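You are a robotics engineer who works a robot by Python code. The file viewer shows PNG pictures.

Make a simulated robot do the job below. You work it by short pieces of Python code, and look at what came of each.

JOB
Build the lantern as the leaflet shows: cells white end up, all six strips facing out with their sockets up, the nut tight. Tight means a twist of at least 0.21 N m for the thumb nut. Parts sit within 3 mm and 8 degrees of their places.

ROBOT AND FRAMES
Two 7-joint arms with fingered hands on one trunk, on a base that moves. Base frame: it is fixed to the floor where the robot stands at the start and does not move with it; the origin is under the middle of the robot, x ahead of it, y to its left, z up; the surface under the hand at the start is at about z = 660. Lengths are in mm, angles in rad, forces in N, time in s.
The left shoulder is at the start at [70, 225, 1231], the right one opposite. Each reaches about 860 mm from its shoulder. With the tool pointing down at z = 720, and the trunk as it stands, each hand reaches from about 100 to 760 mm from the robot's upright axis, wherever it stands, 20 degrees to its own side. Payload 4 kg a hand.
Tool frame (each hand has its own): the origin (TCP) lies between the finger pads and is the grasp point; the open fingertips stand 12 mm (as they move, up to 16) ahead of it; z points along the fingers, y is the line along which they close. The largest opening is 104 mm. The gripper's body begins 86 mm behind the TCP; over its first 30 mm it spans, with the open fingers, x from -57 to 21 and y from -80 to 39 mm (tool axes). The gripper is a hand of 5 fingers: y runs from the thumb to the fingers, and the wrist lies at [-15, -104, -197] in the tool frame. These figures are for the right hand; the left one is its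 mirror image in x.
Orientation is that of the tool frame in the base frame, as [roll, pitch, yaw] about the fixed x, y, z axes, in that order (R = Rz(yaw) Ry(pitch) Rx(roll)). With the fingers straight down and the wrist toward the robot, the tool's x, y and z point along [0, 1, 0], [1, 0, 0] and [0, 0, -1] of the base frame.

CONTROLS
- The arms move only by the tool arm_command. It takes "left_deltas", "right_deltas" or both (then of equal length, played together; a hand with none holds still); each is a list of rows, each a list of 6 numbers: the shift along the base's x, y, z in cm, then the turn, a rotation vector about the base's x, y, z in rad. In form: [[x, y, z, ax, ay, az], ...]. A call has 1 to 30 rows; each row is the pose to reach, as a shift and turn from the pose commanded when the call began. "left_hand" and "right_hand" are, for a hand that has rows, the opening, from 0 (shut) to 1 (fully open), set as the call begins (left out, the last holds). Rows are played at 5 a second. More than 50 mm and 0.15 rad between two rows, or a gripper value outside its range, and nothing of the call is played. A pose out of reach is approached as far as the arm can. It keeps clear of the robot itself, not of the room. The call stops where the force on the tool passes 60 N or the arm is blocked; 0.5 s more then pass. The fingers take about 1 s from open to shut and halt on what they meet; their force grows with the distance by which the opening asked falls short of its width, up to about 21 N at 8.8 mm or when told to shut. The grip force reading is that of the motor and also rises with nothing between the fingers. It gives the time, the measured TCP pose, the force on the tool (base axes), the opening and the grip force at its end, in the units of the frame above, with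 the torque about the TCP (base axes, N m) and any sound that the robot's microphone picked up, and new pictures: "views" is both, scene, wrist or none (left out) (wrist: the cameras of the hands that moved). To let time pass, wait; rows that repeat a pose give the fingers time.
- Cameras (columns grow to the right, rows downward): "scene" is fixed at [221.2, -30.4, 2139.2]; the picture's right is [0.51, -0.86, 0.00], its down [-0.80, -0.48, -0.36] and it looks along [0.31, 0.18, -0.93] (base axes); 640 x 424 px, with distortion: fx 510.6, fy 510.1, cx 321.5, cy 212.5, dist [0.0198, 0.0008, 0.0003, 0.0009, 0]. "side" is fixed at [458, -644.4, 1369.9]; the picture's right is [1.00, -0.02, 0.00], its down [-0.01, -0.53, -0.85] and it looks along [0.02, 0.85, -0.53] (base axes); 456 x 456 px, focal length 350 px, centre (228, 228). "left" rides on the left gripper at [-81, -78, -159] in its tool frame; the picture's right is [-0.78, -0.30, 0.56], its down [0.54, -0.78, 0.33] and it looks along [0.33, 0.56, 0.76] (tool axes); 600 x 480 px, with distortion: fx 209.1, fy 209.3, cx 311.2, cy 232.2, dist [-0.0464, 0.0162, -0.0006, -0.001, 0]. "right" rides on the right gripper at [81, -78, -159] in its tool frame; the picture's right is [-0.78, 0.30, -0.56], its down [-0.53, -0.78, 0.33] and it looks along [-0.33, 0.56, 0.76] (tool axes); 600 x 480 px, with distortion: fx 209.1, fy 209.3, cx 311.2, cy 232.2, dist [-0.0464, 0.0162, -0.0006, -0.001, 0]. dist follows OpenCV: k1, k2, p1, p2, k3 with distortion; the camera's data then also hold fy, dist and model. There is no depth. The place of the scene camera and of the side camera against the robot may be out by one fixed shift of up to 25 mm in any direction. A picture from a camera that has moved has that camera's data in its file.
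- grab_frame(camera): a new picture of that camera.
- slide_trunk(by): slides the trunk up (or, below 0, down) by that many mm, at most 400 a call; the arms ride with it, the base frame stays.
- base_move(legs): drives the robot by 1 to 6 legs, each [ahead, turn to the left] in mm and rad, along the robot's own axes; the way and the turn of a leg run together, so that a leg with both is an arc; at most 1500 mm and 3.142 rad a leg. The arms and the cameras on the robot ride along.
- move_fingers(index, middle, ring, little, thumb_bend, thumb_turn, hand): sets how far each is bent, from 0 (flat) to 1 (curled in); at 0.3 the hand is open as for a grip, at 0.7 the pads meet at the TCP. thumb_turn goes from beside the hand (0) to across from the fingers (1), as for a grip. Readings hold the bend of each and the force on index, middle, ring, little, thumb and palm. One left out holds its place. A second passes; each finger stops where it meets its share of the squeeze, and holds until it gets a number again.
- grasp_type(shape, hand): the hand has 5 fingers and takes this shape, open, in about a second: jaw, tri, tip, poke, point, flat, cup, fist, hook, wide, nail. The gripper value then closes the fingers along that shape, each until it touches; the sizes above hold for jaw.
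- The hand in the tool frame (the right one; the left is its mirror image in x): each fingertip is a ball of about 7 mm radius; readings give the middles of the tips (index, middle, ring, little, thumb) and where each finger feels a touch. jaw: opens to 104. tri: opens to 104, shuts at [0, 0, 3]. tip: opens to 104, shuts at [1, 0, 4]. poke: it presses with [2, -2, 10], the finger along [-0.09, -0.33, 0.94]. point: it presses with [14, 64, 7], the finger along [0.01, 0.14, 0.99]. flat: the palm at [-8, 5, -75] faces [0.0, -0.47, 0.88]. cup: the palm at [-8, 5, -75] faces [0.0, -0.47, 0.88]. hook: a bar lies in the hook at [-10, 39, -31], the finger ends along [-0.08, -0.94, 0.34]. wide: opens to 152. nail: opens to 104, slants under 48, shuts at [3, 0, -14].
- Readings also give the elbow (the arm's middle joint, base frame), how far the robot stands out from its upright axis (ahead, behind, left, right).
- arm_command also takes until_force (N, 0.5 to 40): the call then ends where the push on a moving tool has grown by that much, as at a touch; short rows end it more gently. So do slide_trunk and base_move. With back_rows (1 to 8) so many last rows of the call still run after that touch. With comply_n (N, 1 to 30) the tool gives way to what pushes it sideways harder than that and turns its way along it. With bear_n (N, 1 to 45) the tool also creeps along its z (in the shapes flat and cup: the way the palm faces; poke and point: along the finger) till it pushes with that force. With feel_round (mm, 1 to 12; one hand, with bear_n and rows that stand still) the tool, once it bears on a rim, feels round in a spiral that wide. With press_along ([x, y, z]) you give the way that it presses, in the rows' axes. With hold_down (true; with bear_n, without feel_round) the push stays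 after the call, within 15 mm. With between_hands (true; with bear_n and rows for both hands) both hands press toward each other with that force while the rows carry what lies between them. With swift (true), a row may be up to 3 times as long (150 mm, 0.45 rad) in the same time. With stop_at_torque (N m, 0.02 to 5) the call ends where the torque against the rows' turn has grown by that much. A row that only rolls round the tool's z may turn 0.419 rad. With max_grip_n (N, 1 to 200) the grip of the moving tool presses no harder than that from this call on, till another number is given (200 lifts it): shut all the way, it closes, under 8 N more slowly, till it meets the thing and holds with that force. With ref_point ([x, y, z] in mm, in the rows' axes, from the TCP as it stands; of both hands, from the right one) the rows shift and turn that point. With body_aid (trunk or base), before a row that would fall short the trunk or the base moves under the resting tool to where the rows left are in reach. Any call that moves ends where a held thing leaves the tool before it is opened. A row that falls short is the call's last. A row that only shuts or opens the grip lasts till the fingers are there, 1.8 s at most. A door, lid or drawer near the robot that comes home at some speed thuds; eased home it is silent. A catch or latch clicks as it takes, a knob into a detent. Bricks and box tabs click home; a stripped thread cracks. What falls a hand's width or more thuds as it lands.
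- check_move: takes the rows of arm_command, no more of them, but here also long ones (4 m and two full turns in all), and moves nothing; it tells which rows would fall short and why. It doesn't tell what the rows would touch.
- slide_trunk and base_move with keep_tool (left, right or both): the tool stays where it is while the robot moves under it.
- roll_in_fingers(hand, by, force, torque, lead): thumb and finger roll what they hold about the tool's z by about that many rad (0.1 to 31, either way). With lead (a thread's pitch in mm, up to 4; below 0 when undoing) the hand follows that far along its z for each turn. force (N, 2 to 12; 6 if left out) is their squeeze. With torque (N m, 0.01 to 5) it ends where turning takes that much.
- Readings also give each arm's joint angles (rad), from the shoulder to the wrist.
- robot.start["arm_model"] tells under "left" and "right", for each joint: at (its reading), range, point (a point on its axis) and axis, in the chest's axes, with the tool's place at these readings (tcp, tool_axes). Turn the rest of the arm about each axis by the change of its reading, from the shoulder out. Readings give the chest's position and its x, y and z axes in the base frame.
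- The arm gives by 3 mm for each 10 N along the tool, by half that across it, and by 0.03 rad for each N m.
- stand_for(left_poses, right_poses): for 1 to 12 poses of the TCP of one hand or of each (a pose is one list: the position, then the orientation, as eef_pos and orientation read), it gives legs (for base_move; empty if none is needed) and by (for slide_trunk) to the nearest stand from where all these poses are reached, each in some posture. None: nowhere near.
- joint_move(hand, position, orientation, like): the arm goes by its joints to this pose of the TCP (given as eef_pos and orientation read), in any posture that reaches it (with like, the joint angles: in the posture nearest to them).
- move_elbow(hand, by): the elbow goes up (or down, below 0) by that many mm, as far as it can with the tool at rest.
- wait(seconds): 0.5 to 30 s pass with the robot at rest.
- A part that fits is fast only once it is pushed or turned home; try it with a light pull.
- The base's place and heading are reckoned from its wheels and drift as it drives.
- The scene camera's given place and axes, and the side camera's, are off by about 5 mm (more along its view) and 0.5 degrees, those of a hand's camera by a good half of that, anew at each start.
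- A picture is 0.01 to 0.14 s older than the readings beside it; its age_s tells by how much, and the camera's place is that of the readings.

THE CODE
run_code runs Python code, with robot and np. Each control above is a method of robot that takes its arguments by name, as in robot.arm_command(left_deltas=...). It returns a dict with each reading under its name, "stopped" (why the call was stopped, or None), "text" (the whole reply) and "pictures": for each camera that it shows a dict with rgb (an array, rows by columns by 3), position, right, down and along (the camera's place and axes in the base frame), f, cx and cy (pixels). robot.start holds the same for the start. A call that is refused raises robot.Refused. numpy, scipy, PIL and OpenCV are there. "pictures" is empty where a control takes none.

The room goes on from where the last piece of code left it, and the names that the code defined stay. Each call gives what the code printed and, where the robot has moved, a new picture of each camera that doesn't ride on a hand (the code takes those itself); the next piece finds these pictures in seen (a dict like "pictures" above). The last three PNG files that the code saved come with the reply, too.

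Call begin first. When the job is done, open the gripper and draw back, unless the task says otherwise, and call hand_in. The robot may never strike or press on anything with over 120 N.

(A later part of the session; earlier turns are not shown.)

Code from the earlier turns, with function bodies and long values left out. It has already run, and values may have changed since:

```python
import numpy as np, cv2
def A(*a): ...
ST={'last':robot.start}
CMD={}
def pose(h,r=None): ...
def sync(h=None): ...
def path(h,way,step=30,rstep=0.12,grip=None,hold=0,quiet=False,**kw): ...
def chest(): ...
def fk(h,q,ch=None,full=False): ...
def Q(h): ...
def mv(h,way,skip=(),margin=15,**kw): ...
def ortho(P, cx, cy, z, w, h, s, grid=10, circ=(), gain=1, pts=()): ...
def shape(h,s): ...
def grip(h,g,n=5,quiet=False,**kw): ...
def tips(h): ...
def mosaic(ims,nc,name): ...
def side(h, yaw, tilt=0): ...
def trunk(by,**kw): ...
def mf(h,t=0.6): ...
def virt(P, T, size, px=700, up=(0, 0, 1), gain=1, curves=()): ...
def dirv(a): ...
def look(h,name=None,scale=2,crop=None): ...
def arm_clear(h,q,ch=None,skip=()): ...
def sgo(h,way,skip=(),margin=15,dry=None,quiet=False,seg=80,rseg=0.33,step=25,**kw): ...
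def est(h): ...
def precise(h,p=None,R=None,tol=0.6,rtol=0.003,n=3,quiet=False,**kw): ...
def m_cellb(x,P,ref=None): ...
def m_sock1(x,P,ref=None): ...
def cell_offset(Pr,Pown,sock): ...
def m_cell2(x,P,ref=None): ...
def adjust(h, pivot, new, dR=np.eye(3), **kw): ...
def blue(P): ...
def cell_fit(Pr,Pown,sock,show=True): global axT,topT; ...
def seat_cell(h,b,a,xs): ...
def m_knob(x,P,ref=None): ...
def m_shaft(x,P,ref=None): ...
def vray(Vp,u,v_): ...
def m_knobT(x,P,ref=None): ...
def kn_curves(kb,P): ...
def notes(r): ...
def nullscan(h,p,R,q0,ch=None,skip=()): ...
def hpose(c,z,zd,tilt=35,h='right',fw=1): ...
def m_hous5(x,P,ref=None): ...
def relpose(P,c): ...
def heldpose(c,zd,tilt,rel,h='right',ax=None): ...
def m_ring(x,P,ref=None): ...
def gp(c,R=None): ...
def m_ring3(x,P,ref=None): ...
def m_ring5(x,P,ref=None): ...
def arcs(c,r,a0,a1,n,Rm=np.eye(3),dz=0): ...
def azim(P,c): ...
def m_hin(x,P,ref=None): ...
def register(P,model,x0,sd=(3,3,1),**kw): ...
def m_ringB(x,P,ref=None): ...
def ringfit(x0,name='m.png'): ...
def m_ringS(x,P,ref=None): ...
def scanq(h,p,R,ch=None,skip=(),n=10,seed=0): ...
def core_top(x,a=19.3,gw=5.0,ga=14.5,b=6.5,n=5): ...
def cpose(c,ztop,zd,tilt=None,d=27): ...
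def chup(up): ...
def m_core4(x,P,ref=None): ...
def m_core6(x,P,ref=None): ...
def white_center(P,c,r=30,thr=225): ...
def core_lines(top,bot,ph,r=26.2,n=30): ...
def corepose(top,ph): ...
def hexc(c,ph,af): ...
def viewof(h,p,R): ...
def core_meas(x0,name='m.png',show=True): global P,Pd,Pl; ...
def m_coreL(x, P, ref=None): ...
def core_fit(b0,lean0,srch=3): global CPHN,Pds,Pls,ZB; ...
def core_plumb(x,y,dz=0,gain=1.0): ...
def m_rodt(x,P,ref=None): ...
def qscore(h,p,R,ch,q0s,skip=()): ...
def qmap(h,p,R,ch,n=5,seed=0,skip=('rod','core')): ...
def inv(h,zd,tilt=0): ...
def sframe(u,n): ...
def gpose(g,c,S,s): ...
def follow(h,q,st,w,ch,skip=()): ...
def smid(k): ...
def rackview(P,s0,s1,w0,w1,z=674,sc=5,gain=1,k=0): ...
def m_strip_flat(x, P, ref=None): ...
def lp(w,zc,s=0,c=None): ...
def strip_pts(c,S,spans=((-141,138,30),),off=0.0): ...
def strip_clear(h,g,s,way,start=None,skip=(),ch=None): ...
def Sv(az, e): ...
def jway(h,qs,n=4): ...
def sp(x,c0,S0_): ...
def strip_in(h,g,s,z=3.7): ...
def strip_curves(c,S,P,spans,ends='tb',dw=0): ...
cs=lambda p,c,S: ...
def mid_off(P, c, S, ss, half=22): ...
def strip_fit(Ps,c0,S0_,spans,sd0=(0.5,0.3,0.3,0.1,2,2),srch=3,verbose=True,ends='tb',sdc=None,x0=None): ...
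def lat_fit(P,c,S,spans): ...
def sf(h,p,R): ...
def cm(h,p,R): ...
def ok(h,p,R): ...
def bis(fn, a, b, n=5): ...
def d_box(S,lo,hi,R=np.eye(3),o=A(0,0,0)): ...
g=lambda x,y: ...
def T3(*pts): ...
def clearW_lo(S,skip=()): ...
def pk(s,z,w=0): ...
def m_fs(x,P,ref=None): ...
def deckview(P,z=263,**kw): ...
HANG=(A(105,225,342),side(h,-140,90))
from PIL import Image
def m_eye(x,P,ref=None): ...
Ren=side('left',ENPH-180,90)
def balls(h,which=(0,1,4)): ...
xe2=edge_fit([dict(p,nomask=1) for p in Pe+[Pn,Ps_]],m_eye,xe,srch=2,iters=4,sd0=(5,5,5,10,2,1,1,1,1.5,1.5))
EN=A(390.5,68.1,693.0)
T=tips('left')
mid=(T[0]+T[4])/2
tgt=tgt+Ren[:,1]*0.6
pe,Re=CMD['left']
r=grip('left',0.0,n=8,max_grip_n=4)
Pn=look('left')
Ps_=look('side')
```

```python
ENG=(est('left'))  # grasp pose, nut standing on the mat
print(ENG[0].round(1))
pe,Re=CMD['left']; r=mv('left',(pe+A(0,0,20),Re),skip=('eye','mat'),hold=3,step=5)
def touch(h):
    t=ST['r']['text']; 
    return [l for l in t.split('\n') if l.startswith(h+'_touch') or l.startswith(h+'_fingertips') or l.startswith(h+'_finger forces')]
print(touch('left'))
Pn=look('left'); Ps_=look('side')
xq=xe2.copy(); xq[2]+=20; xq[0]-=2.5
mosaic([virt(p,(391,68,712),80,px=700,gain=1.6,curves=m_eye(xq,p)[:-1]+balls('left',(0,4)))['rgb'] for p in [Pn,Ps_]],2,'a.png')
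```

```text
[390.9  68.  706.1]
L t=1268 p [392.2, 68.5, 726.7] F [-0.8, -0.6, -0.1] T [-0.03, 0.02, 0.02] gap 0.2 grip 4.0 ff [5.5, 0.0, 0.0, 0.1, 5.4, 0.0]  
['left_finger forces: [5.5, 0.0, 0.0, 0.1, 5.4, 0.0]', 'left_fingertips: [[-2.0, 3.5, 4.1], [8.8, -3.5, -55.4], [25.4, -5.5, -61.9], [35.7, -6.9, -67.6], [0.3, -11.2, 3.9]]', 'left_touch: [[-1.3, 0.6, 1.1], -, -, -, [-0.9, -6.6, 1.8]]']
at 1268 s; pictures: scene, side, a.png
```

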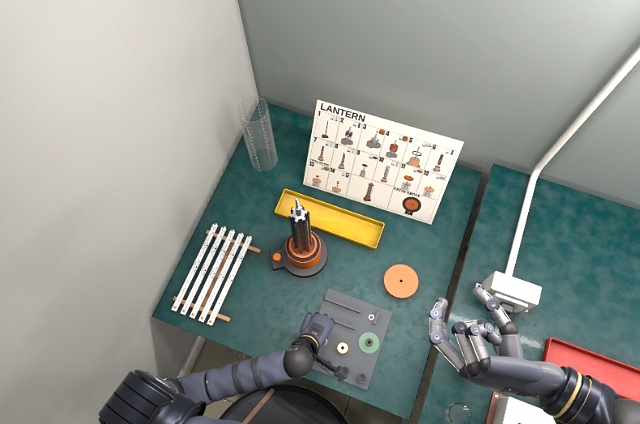

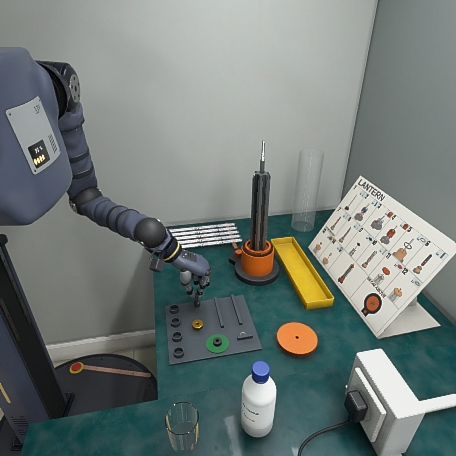

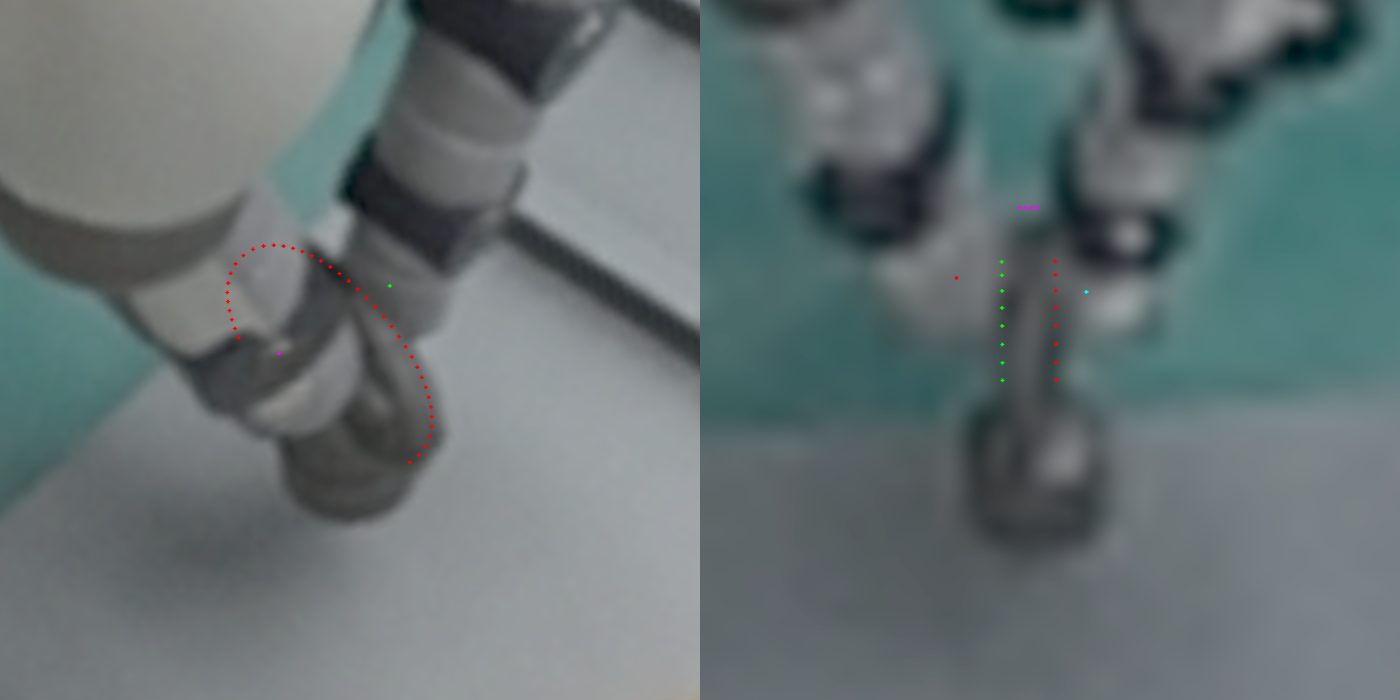

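```python
print(HANG)
pe,Re=CMD['left']; mv('left',(pe+A(0,0,25),Re),skip=('eye','mat'),hold=1,step=8,quiet=True)
r=trunk(169); sync('left'); sync('right'); print(chest()[0], pose('left')[0], touch('left'))
clearW=clearW_lo
wayD=[(A(350,170,880),side('left',-92,88)),(A(220,230,790),side('left',-112,88)),(A(105,225,700),side('left',-140,90))]
res=sgo('left',wayD,skip=('eye',),dry=(Q('left'),CMD['left'],None))
```

```text
(array([105., 225., 342.]), array([[ 0.766,  0.643, -0.   ],
       [ 0.643, -0.766, -0.   ],
       [-0.   ,  0.   , -1.   ]]))
trunk [1.1, -0.9, 1400.9] None
[   1.1   -0.9 1400.9] [392.3  68.5 918.3] ['left_finger forces: [5.5, 0.0, 0.0, 0.1, 5.4, 0.1]', 'left_fingertips: [[-2.0, 3.5, 4.1], [8.8, -3.5, -55.4], [25.4, -5.5, -61.9], [35.7, -6.9, -67.6], [0.3, -11.2, 3.9]]', 'left_touch: [[-1.5, -0.2, 1.2], -, -, -, [-0.8, -5.8, 1.7]]']
dry [105. 225. 700.] (58.3, 'lwall') 0.0 elbow moves [-10, -7, -15, -15] [-0.74  0.24 -0.02  1.42  1.42 -0.54 -1.88] elbow [-130.  303. 1151.] arm/body 102 105
at 1272 s; pictures: scene, side
```

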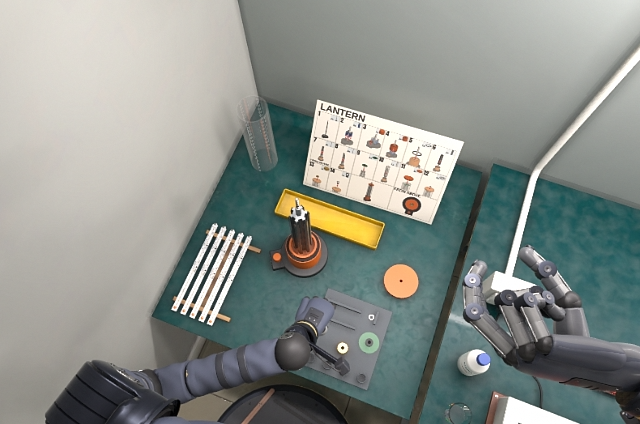

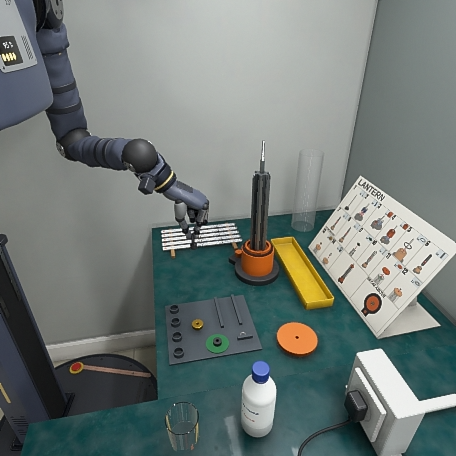

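```python
q,st,ch,_,_=res
ch2=chup(1000-chest()[0][2])
st2=(st[0]+A(0,0,1000-chest()[0][2]),st[1])
Rh=side('left',-140,90)
print(st2[0])
wayP=[(A(140,170,325),Rh),(A(165,133,325),Rh),(A(165,133,302),Rh),(A(172,200,302),Rh),(A(167,262,300),Rh)]
for k in range(1,6):
    r2=sgo('left',wayP[:k],skip=('deck','eye'),dry=(q,st2,ch2))
print(arm_clear('right',Q('right'),ch2,()), fk('right',Q('right'),ch2,True)[2][3].round())
```

```text
[105.  225.  299.1]
dry [140. 170. 325.] (88.2, 'column') 0.0 elbow moves [] [-0.73  0.18 -0.08  1.58  1.05 -0.54 -1.52] elbow [-131.  282.  745.] arm/body 95 83
dry [165. 133. 325.] (82.3, 'column') 0.0 elbow moves [] [-0.67  0.09 -0.1   1.58  0.87 -0.57 -1.42] elbow [-119.  251.  731.] arm/body 82 52
dry [165. 133. 302.] (82.3, 'column') 0.0 elbow moves [] [-0.62  0.1  -0.12  1.47  0.95 -0.51 -1.49] elbow [-105.  255.  722.] arm/body 86 56
dry [172. 200. 302.] (80.7, 'apron') 0.0 elbow moves [] [-0.61  0.24 -0.09  1.44  1.17 -0.55 -1.58] elbow [-96. 301. 726.] arm/body 85 102
dry [167. 262. 300.] (75.8, 'apron') 0.0 elbow moves [] [-0.61  0.34 -0.02  1.37  1.39 -0.6  -1.75] elbow [-91. 332. 733.] arm/body 80 133
(np.float64(145.37120143008298), np.float64(267.4352760408608)) [ 224. -506. 1085.]
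at 1272 s; pictures: none, as the robot has not moved
```

```python
sgo('left',wayD,skip=('eye',),step=18)
print(touch('left'))
Pn=look('left','a.png',scale=2)
```

```text
L t=1287 p [104.2, 226.0, 701.0] F [-0.4, 0.8, -1.0] T [0.01, 0.0, 0.0] gap 0.2 grip 4.0 ff [4.8, 0.1, 0.1, 0.0, 5.1, 0.0]  
  q [-0.742  0.316 -0.101  1.428  1.496 -0.471 -1.871] elbow [-128.4, 325.5, 1154.3] out [460.0, 270.0, 387.0, 579.0] chest z 1399.0 clear (np.float64(85.3155618864786), 'lwall')
['left_finger forces: [4.8, 0.1, 0.1, 0.0, 5.1, 0.0]', 'left_fingertips: [[-2.1, 3.5, 3.9], [8.8, -3.5, -55.4], [25.4, -5.5, -61.9], [35.7, -6.9, -67.6], [0.0, -10.4, 3.4]]', 'left_touch: [[-1.9, -0.1, -0.9], -, -, -, [-2.0, -5.1, 0.2]]']
at 1287 s; pictures: scene, side, a.png
```

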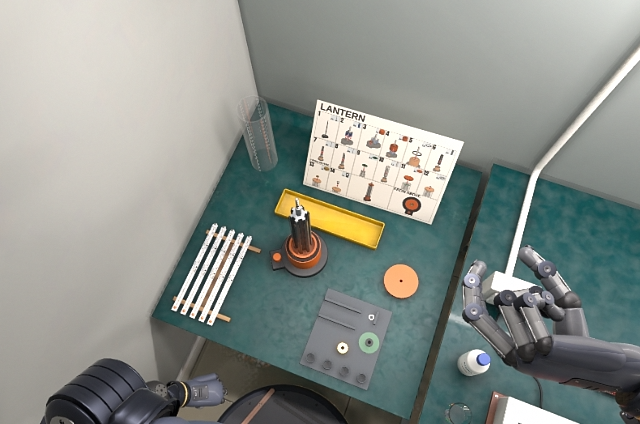

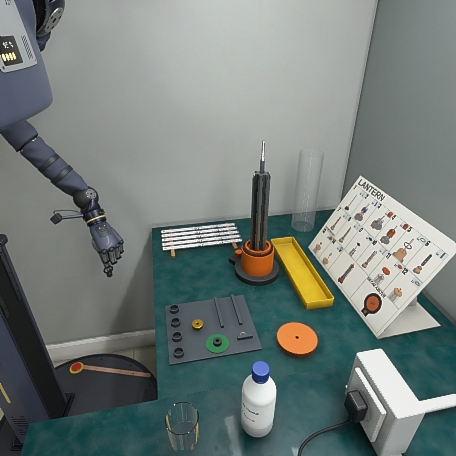

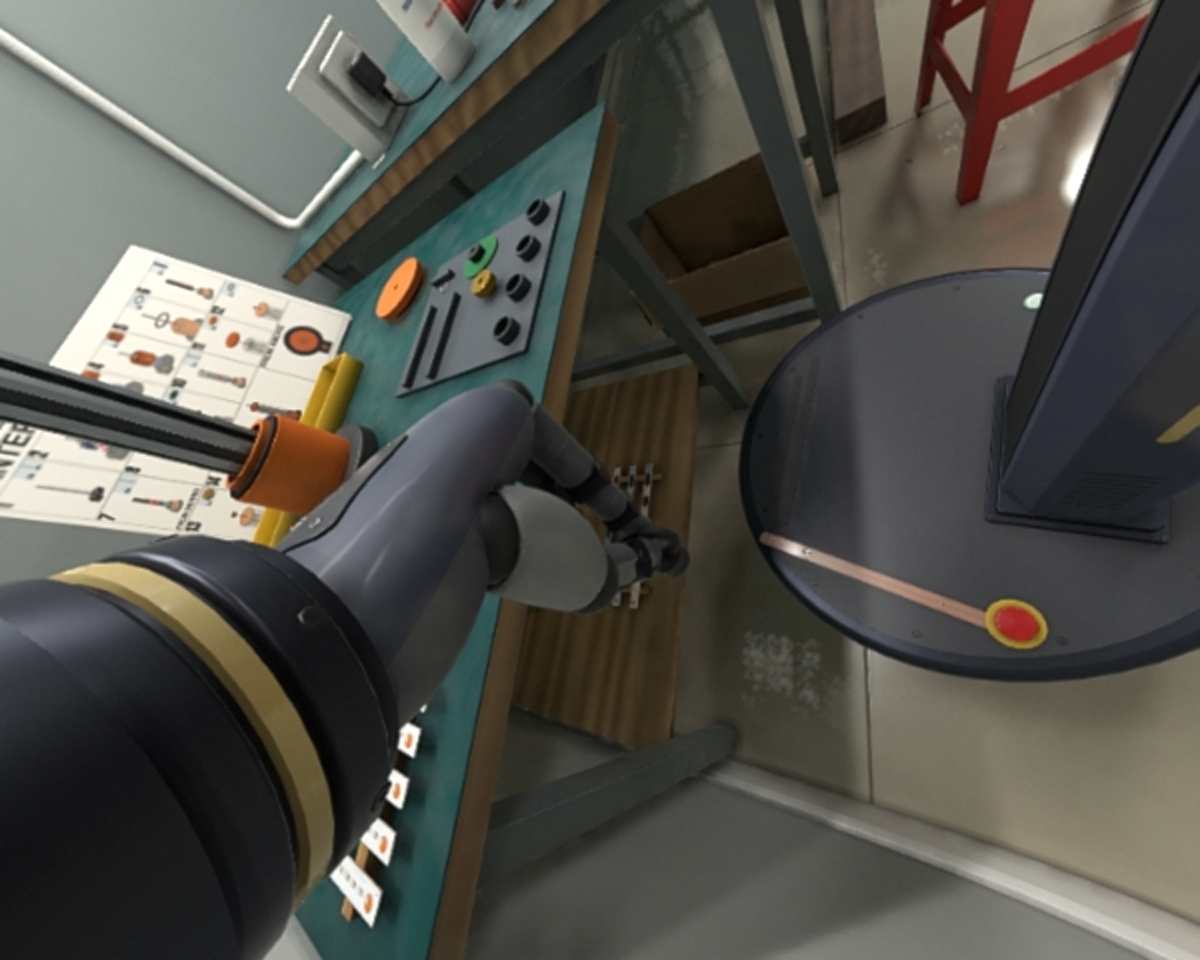

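```python
r=trunk(-200); sync('left'); sync('right'); print(pose('left')[0], touch('left'))
r=trunk(-140); sync('left'); sync('right'); print(pose('left')[0], touch('left'))
Pn=look('left'); Ps_=look('side')
pe,Re=est('left')
def nutcurves(c,ph):
    th=np.radians(np.arange(0,360,12)); 
    return [c+12*(np.cos(th)[:,None]*dirv(ph)+np.sin(th)[:,None]*A(0,0,1)), c+A(0,0,-27)+8.4*np.c_[np.cos(th),np.sin(th),0*th]]
cn=pe+Re@A(-1,-3,11.8)
mosaic([virt(p,cn,90,px=700,gain=2.0,curves=nutcurves(cn,40))['rgb'] for p in [Pn,Ps_]],2,'a.png')
Image.fromarray(ortho(Pn,70,190,263,300,400,2.6,grid=20,gain=1.5)).save('b.png')
```

```text
trunk [-0.2, -0.1, 1198.4] None
[104.5 225.2 501.8] ['left_finger forces: [4.8, 0.1, 0.1, 0.0, 5.1, 0.0]', 'left_fingertips: [[-2.1, 3.5, 3.9], [8.8, -3.5, -55.4], [25.4, -5.5, -61.9], [35.7, -6.9, -67.6], [0.0, -10.4, 3.4]]', 'left_touch: [[-1.9, -0.1, -0.9], -, -, -, [-2.0, -5.1, 0.2]]']
trunk [-0.2, 0.3, 1060.7] None
[104.6 225.3 362. ] ['left_finger forces: [4.8, 0.1, 0.1, 0.0, 5.1, 0.0]', 'left_fingertips: [[-2.1, 3.5, 3.9], [8.8, -3.5, -55.4], [25.4, -5.5, -61.9], [35.7, -6.9, -67.6], [0.0, -10.4, 3.4]]', 'left_touch: [[-1.9, -0.1, -0.9], -, -, -, [-2.0, -5.1, 0.2]]']
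at 1292 s; pictures: scene, side, a.png, b.png
```

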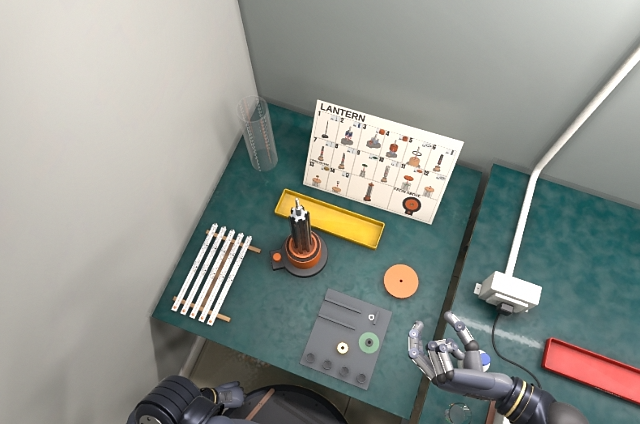

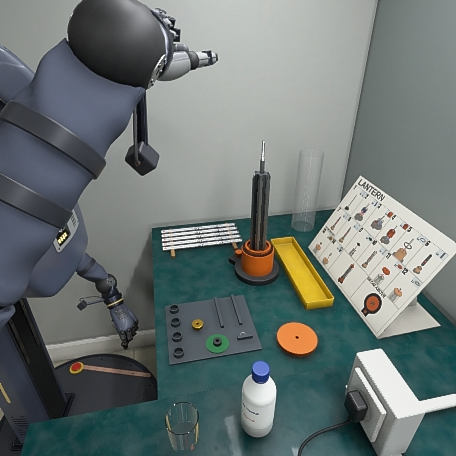

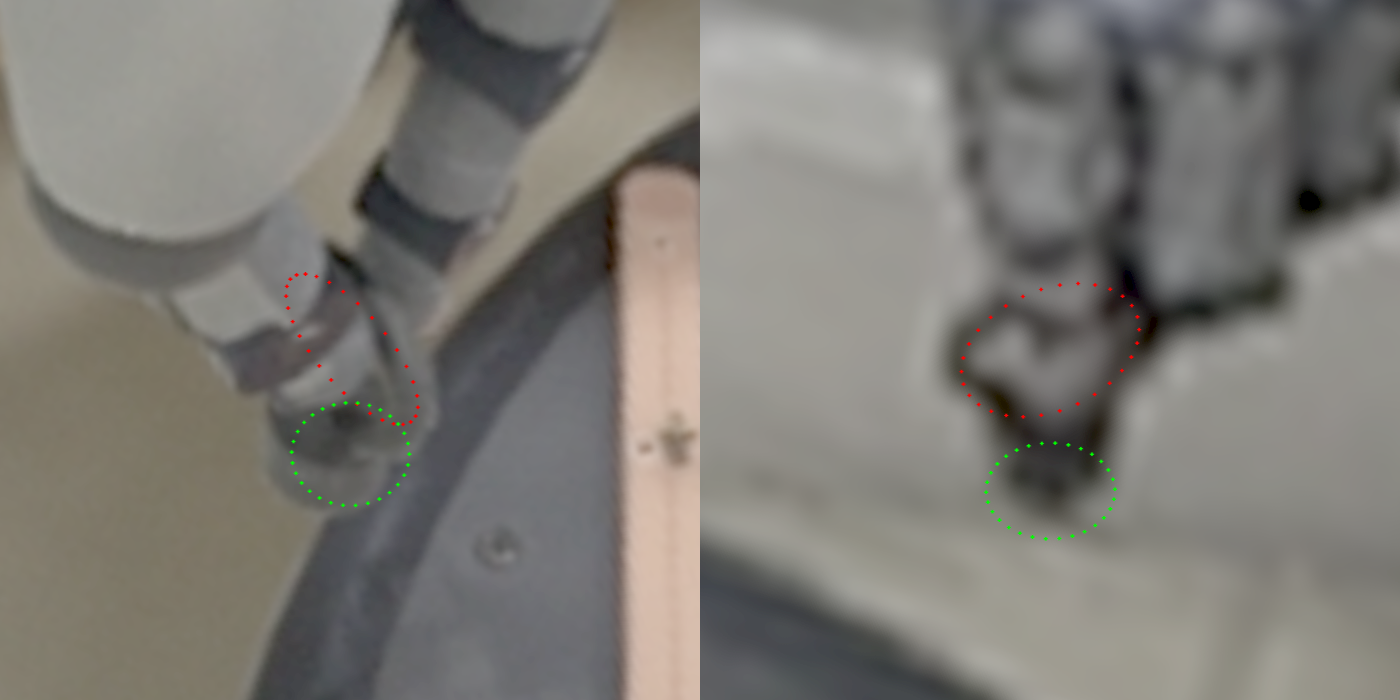

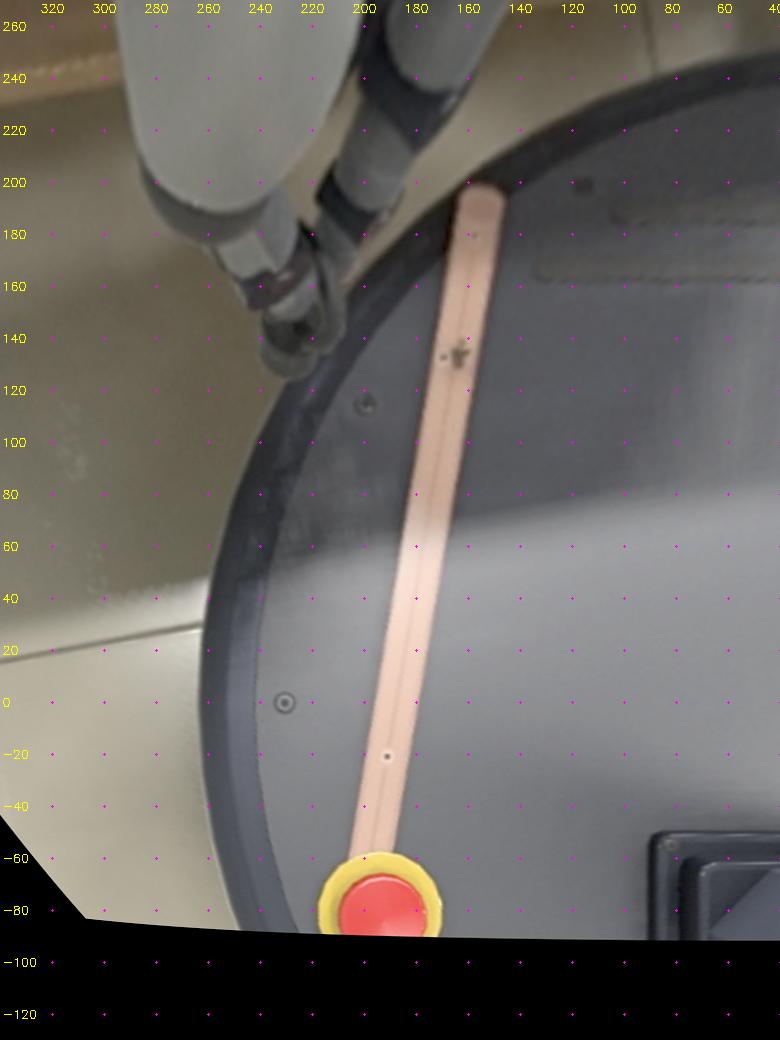

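```python
sgo('left',[(A(140,175,375),Rh),(A(160,135,385),Rh)],skip=('deck','eye'),step=15)
r=trunk(1000-chest()[0][2]); sync('left'); sync('right')
precise('left',A(160,133,315),Rh,skip=('deck','eye'))
print(touch('left'))
Pn=look('left'); Ps_=look('side')
pe,Re=est('left'); cn=pe+Re@A(-1,-3,10.5)
mosaic([virt(p,cn,110,px=700,gain=2.0,curves=nutcurves(cn,40))['rgb'] for p in [Pn,Ps_]],2,'a.png')
Image.fromarray(ortho(Pn,90,190,263,300,300,2.6,grid=20,gain=1.5)).save('b.png')
```

```text
L t=1295 p [159.7, 136.0, 383.7] F [0.6, 0.0, 0.3] T [0.05, -0.02, 0.0] gap 0.2 grip 3.8 ff [4.0, 0.0, 0.0, 0.1, 4.3, 0.0]  
  q [-0.668  0.187 -0.197  1.576  0.871 -0.485 -1.306] elbow [-112.1, 282.0, 795.4] out [461.0, 270.0, 344.0, 580.0] chest z 1060.5 clear (np.float64(75.42235510386868), 'slab')
trunk [-0.3, 1.0, 999.5] None
precise left 2 [160. 133. 315.] err [ 0.33 -0.01 -0.45] [ 0.14 -0.1  -0.17]
['left_finger forces: [3.9, 0.0, 0.1, 0.0, 4.3, 0.1]', 'left_fingertips: [[-1.3, 5.4, 4.8], [8.8, -3.5, -55.4], [25.4, -5.5, -61.9], [35.7, -6.9, -67.6], [-0.2, -9.3, 3.1]]', 'left_touch: [[-2.6, 0.7, -1.3], -, -, -, [-1.0, -4.8, -0.1]]']
at 1299 s; pictures: scene, side, a.png, b.png
```

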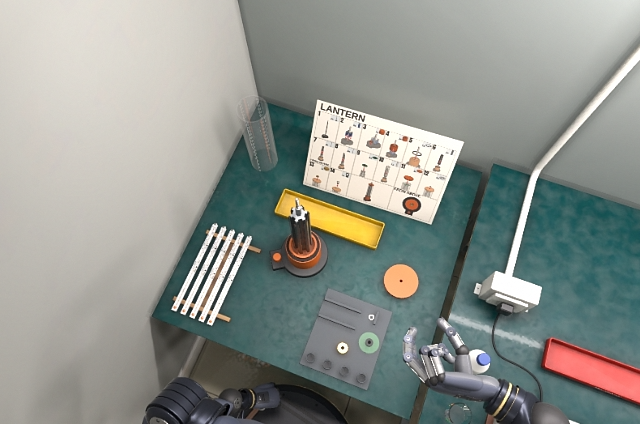

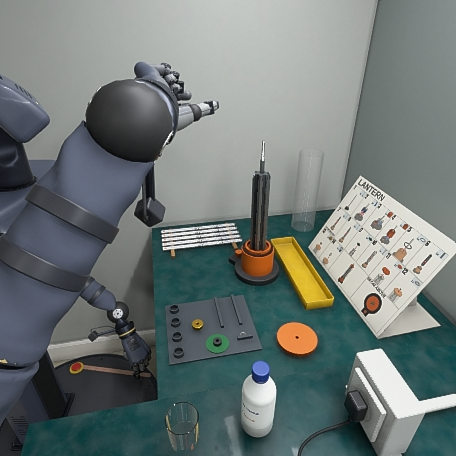

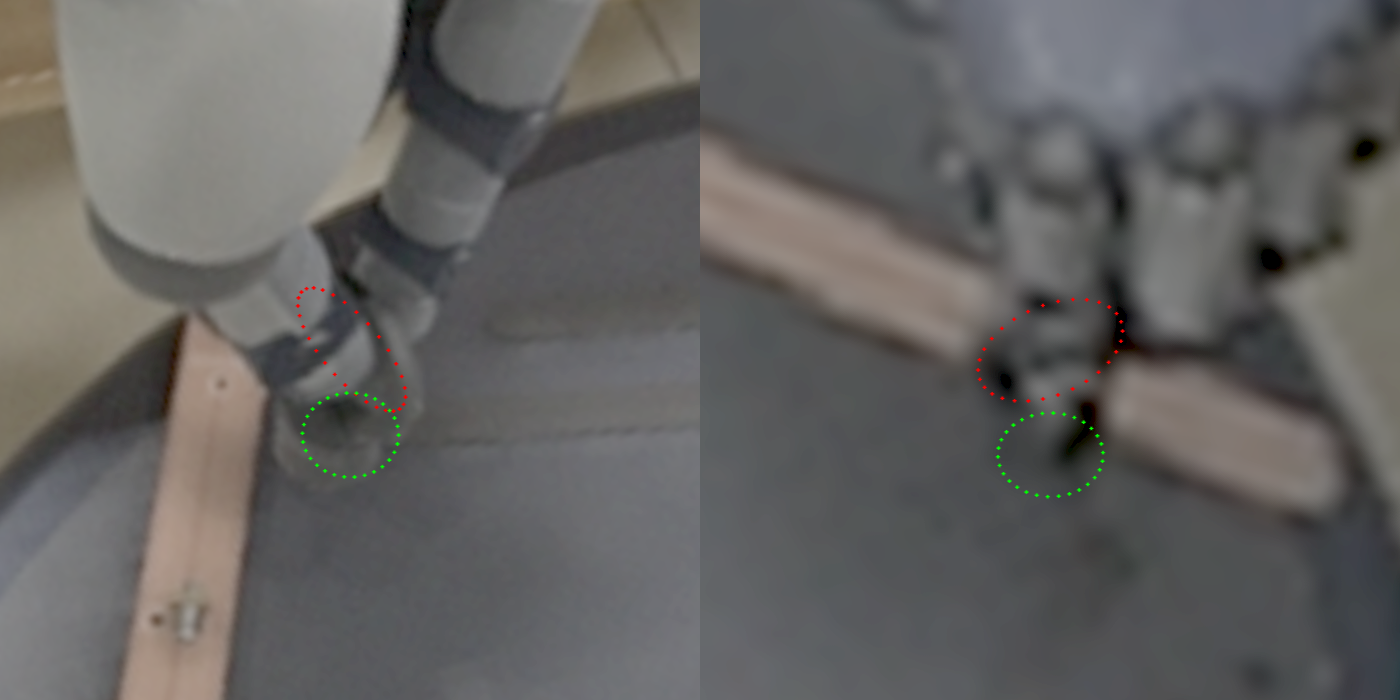

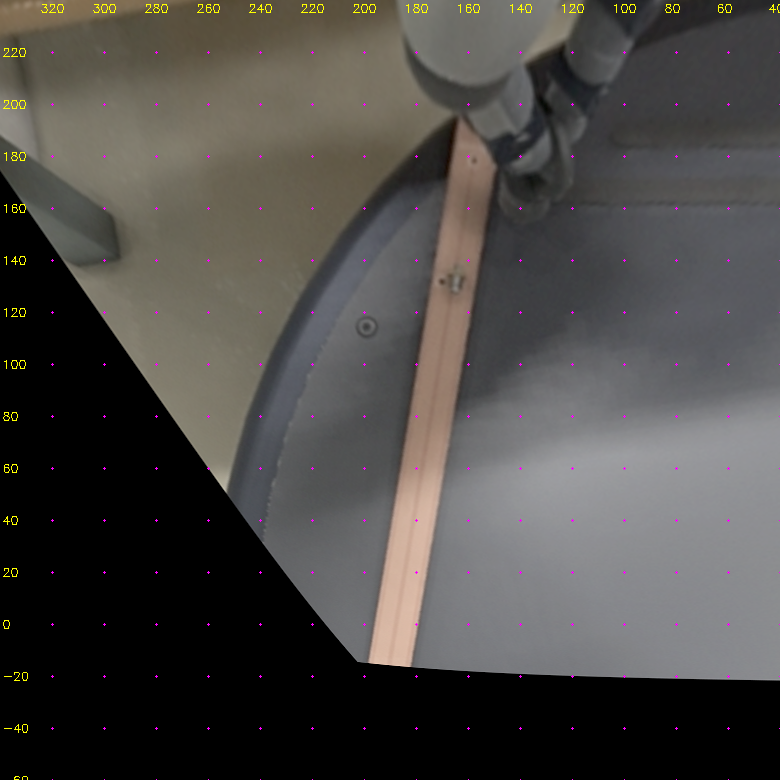

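```python
pe,Re=CMD['left']
r=path('left',[(pe+A(0,0,-15),Re)],step=2,hold=2,until_force=1.5)
print(touch('left'), est('left')[0].round(1))
pe,Re=CMD['left']
r=path('left',[(pe+dirv(82)*15,Re)],step=2,hold=2,until_force=2)
print(touch('left'), est('left')[0].round(1))
Pn=look('left'); Ps_=look('side')
pe,Re=est('left'); cn=pe+Re@A(-1,-3,10.5)
mosaic([virt(p,cn,110,px=700,gain=2.0,curves=nutcurves(cn,40))['rgb'] for p in [Pn,Ps_]],2,'a.png')
Image.fromarray(ortho(Pn,90,190,263,300,300,2.6,grid=20,gain=1.5)).save('b.png')
```

```text
L t=1301 p [159.3, 132.3, 300.2] F [-0.2, 1.0, 0.5] T [0.01, 0.02, -0.02] gap 0.2 grip 4.1 ff [4.0, 0.0, 0.0, 0.0, 4.3, 0.0]  
['left_finger forces: [4.0, 0.0, 0.0, 0.0, 4.3, 0.0]', 'left_fingertips: [[-1.3, 5.4, 4.8], [8.8, -3.5, -55.4], [25.4, -5.5, -61.9], [35.7, -6.9, -67.6], [-0.2, -9.3, 3.1]]', 'left_touch: [[-1.9, 1.0, -1.4], -, -, -, [-1.3, -3.8, 0.5]]'] [159.4 132.5 300.2]
L t=1303 p [163.0, 147.8, 300.3] F [-0.6, -0.3, 0.0] T [0.02, 0.0, 0.05] gap 0.2 grip 4.4 ff [3.9, 0.0, 0.0, 0.0, 4.3, 0.0]  
['left_finger forces: [3.9, 0.0, 0.0, 0.0, 4.3, 0.0]', 'left_fingertips: [[-1.3, 5.4, 4.8], [8.8, -3.5, -55.4], [25.4, -5.5, -61.9], [35.7, -6.9, -67.6], [-0.2, -9.3, 3.1]]', 'left_touch: [[-1.8, 1.1, -0.9], -, -, -, [-1.3, -3.8, 0.4]]'] [162.9 148.  300.7]
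at 1303 s; pictures: scene, side, a.png, b.png
```

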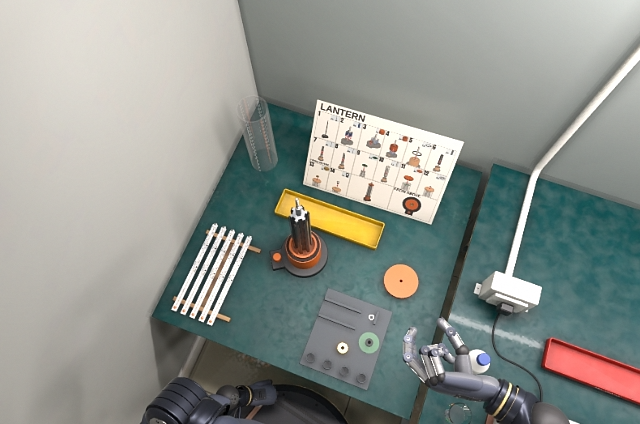

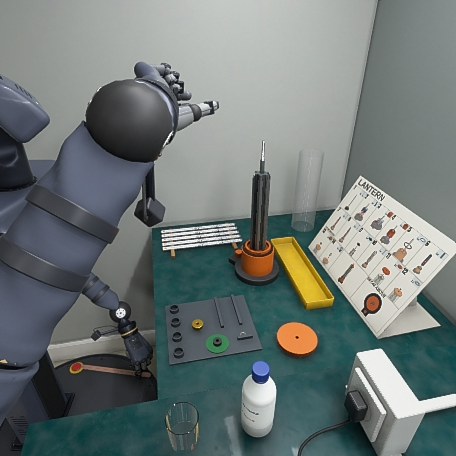

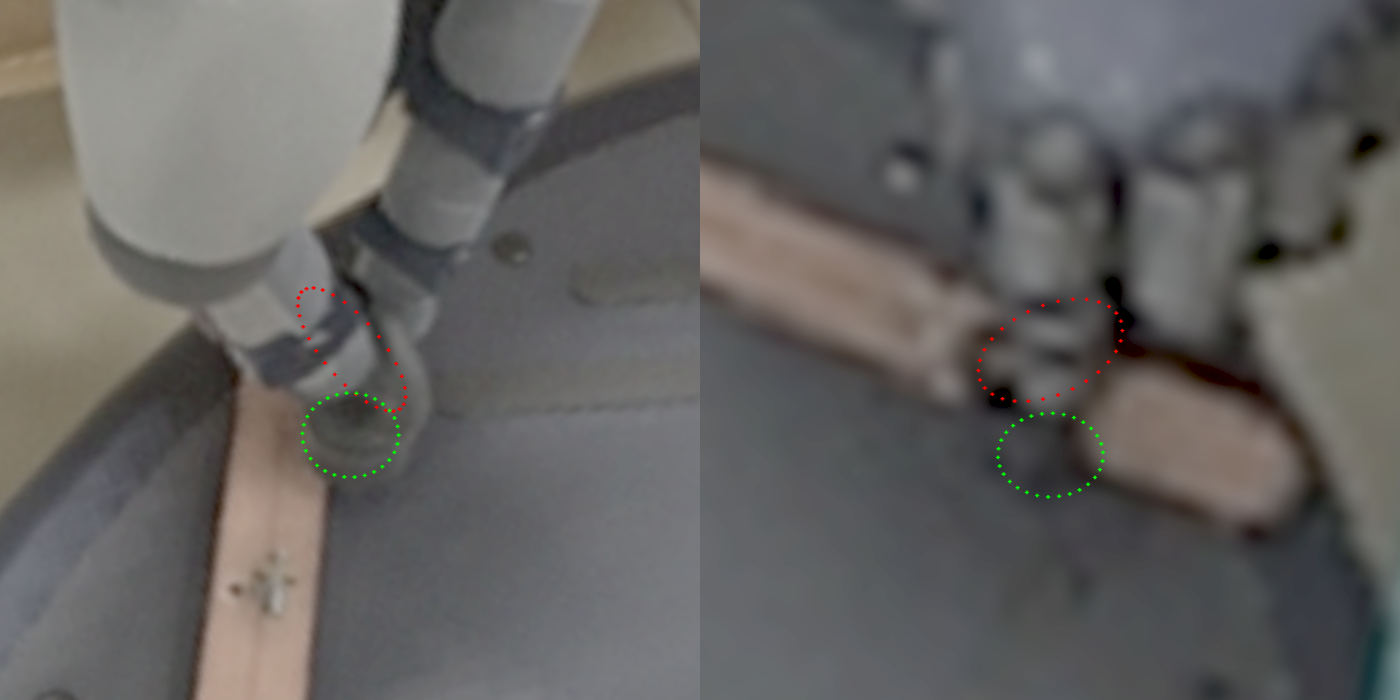

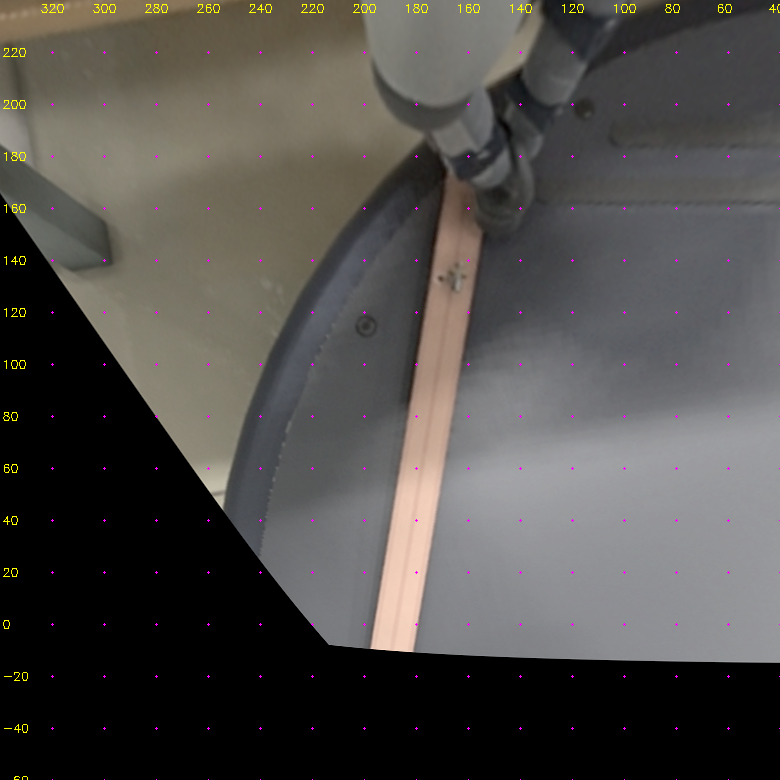

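```python
def dv(name='a.png'):
    Pn=look('left'); Ps_=look('side')
    pe,Re=est('left'); cn=pe+Re@A(-1,-3,10.5)
    a=virt(Pn,cn+A(0,0,-20),70,px=700,gain=2.4,curves=nutcurves(cn,40))['rgb']
    b=ortho(Pn,90,210,263,280,280,2.5,grid=20,gain=1.5)
    mosaic([a,b],2,name); return Pn,Ps_
pe,Re=CMD['left']
r=path('left',[(pe-dirv(82)*12,Re)],step=3,hold=1,quiet=True)
dv('a.png')
pe,Re=CMD['left']
r=path('left',[(pe+A(0,0,-2.5),Re)],step=0.7,hold=3,until_force=1.2)
print(touch('left'), est('left')[0].round(1), mf('left') if True else '')
dv('b.png');
```

```text
L t=1306 p [161.6, 135.1, 297.3] F [0.7, 0.3, 0.6] T [0.03, -0.02, -0.03] gap 0.2 grip 3.4 ff [3.9, 0.0, 0.0, 0.0, 4.2, 0.1] STOP: stopped in row 6 (left hand): the force on the tool changed by as much as was asked; the commanded pose now lies on the row's line, as far along as the tool got 
['left_finger forces: [3.9, 0.0, 0.0, 0.0, 4.2, 0.1]', 'left_fingertips: [[-1.3, 5.4, 4.8], [8.8, -3.5, -55.4], [25.4, -5.5, -61.9], [35.7, -6.9, -67.6], [-0.2, -9.3, 3.1]]', 'left_touch: [[-2.4, 1.2, -1.1], -, -, -, [-1.5, -4.1, -1.3]]'] [161.4 134.9 297.3] [ 0.02 -0.14  0.77]
at 1307 s; pictures: scene, side, a.png, b.png
```

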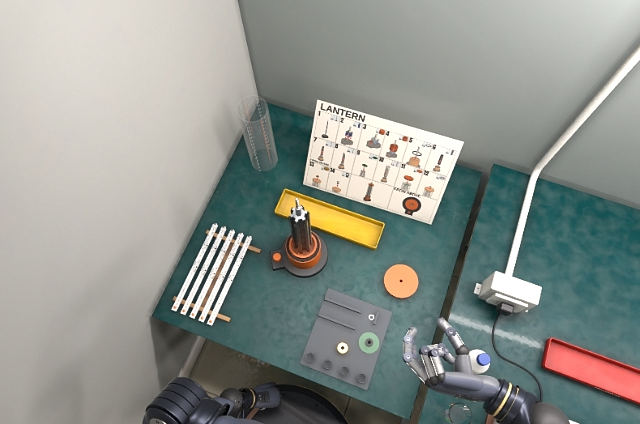

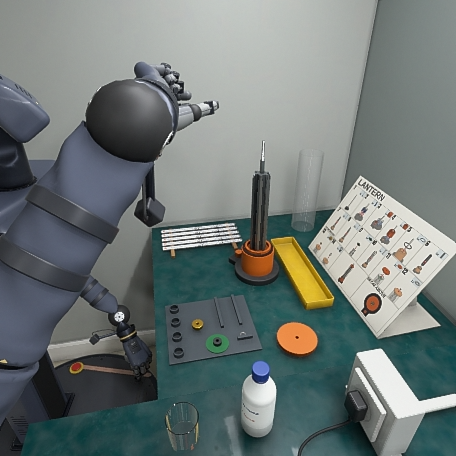

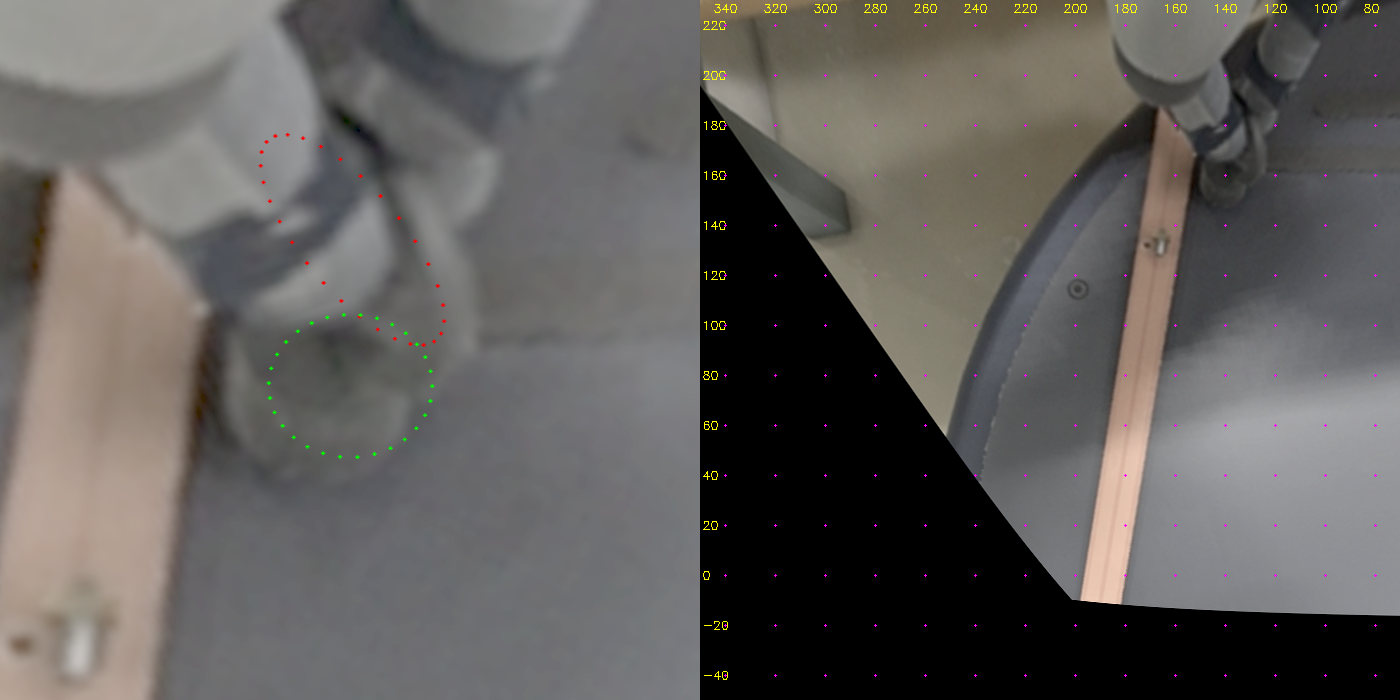

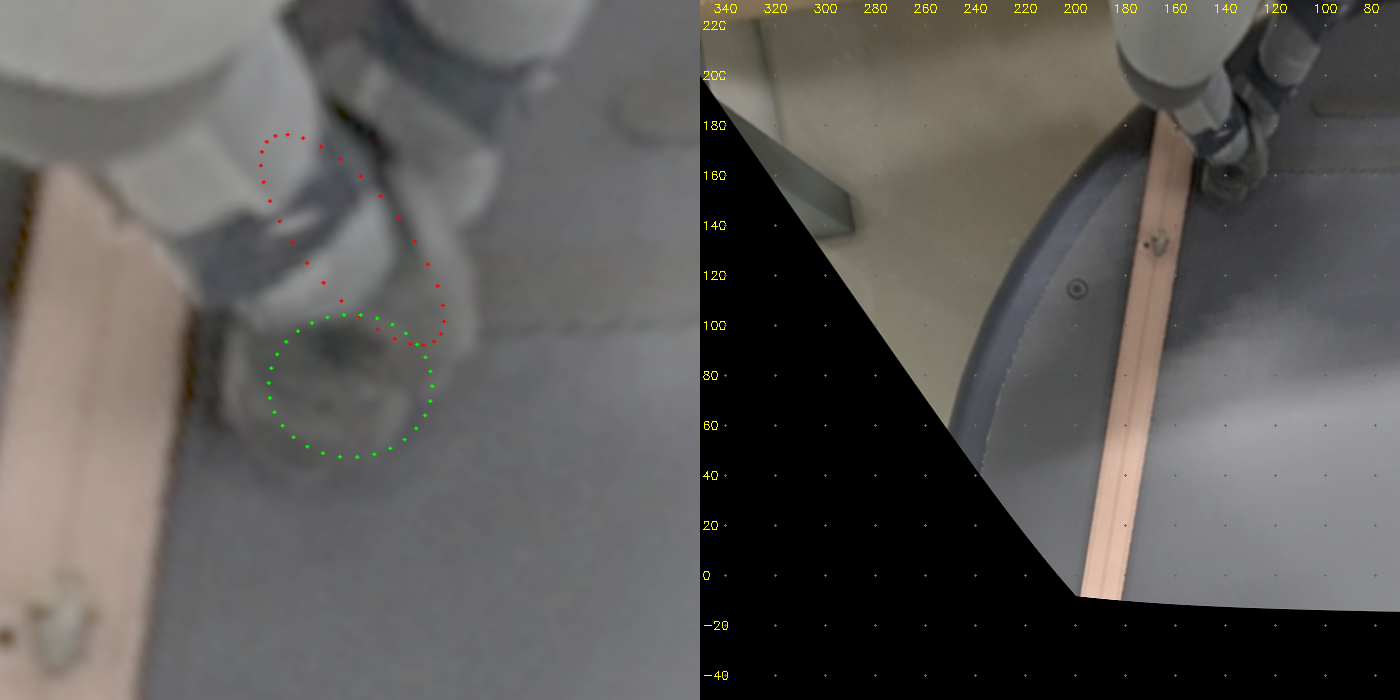

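```python
sync('left'); pe,Re=CMD['left']
r=path('left',[(A(pe[0],pe[1],299.4),Re)],step=1,hold=2,quiet=True)
print(est('left')[0].round(1))
pe,Re=CMD['left']
r=path('left',[(pe+dirv(82)*26,Re)],step=2,hold=2,until_force=2)
print(touch('left'), est('left')[0].round(1), mf('left'))
dv('a.png');
```

```text
[161.4 135.1 299.8]
L t=1310 p [162.1, 149.3, 300.9] F [-0.5, 0.2, 0.2] T [-0.01, -0.02, 0.01] gap 0.2 grip 3.5 ff [4.9, 0.1, 0.0, 0.1, 5.0, 0.0] STOP: stopped in row 9 (left hand): the force on the tool changed by as much as was asked; the commanded pose now lies on the row's line, as far along as the tool got 
['left_finger forces: [4.9, 0.1, 0.0, 0.1, 5.0, 0.0]', 'left_fingertips: [[-1.4, 3.6, 4.3], [8.8, -3.5, -55.4], [25.4, -5.5, -61.9], [35.7, -6.9, -67.6], [-1.0, -10.3, 2.6]]', 'left_touch: [[-1.9, -1.2, -2.0], -, -, -, [-1.7, -5.8, -1.4]]'] [162.7 149.7 300.6] [ 0.18 -0.22  1.29]
at 1311 s; pictures: scene, side, a.png
```

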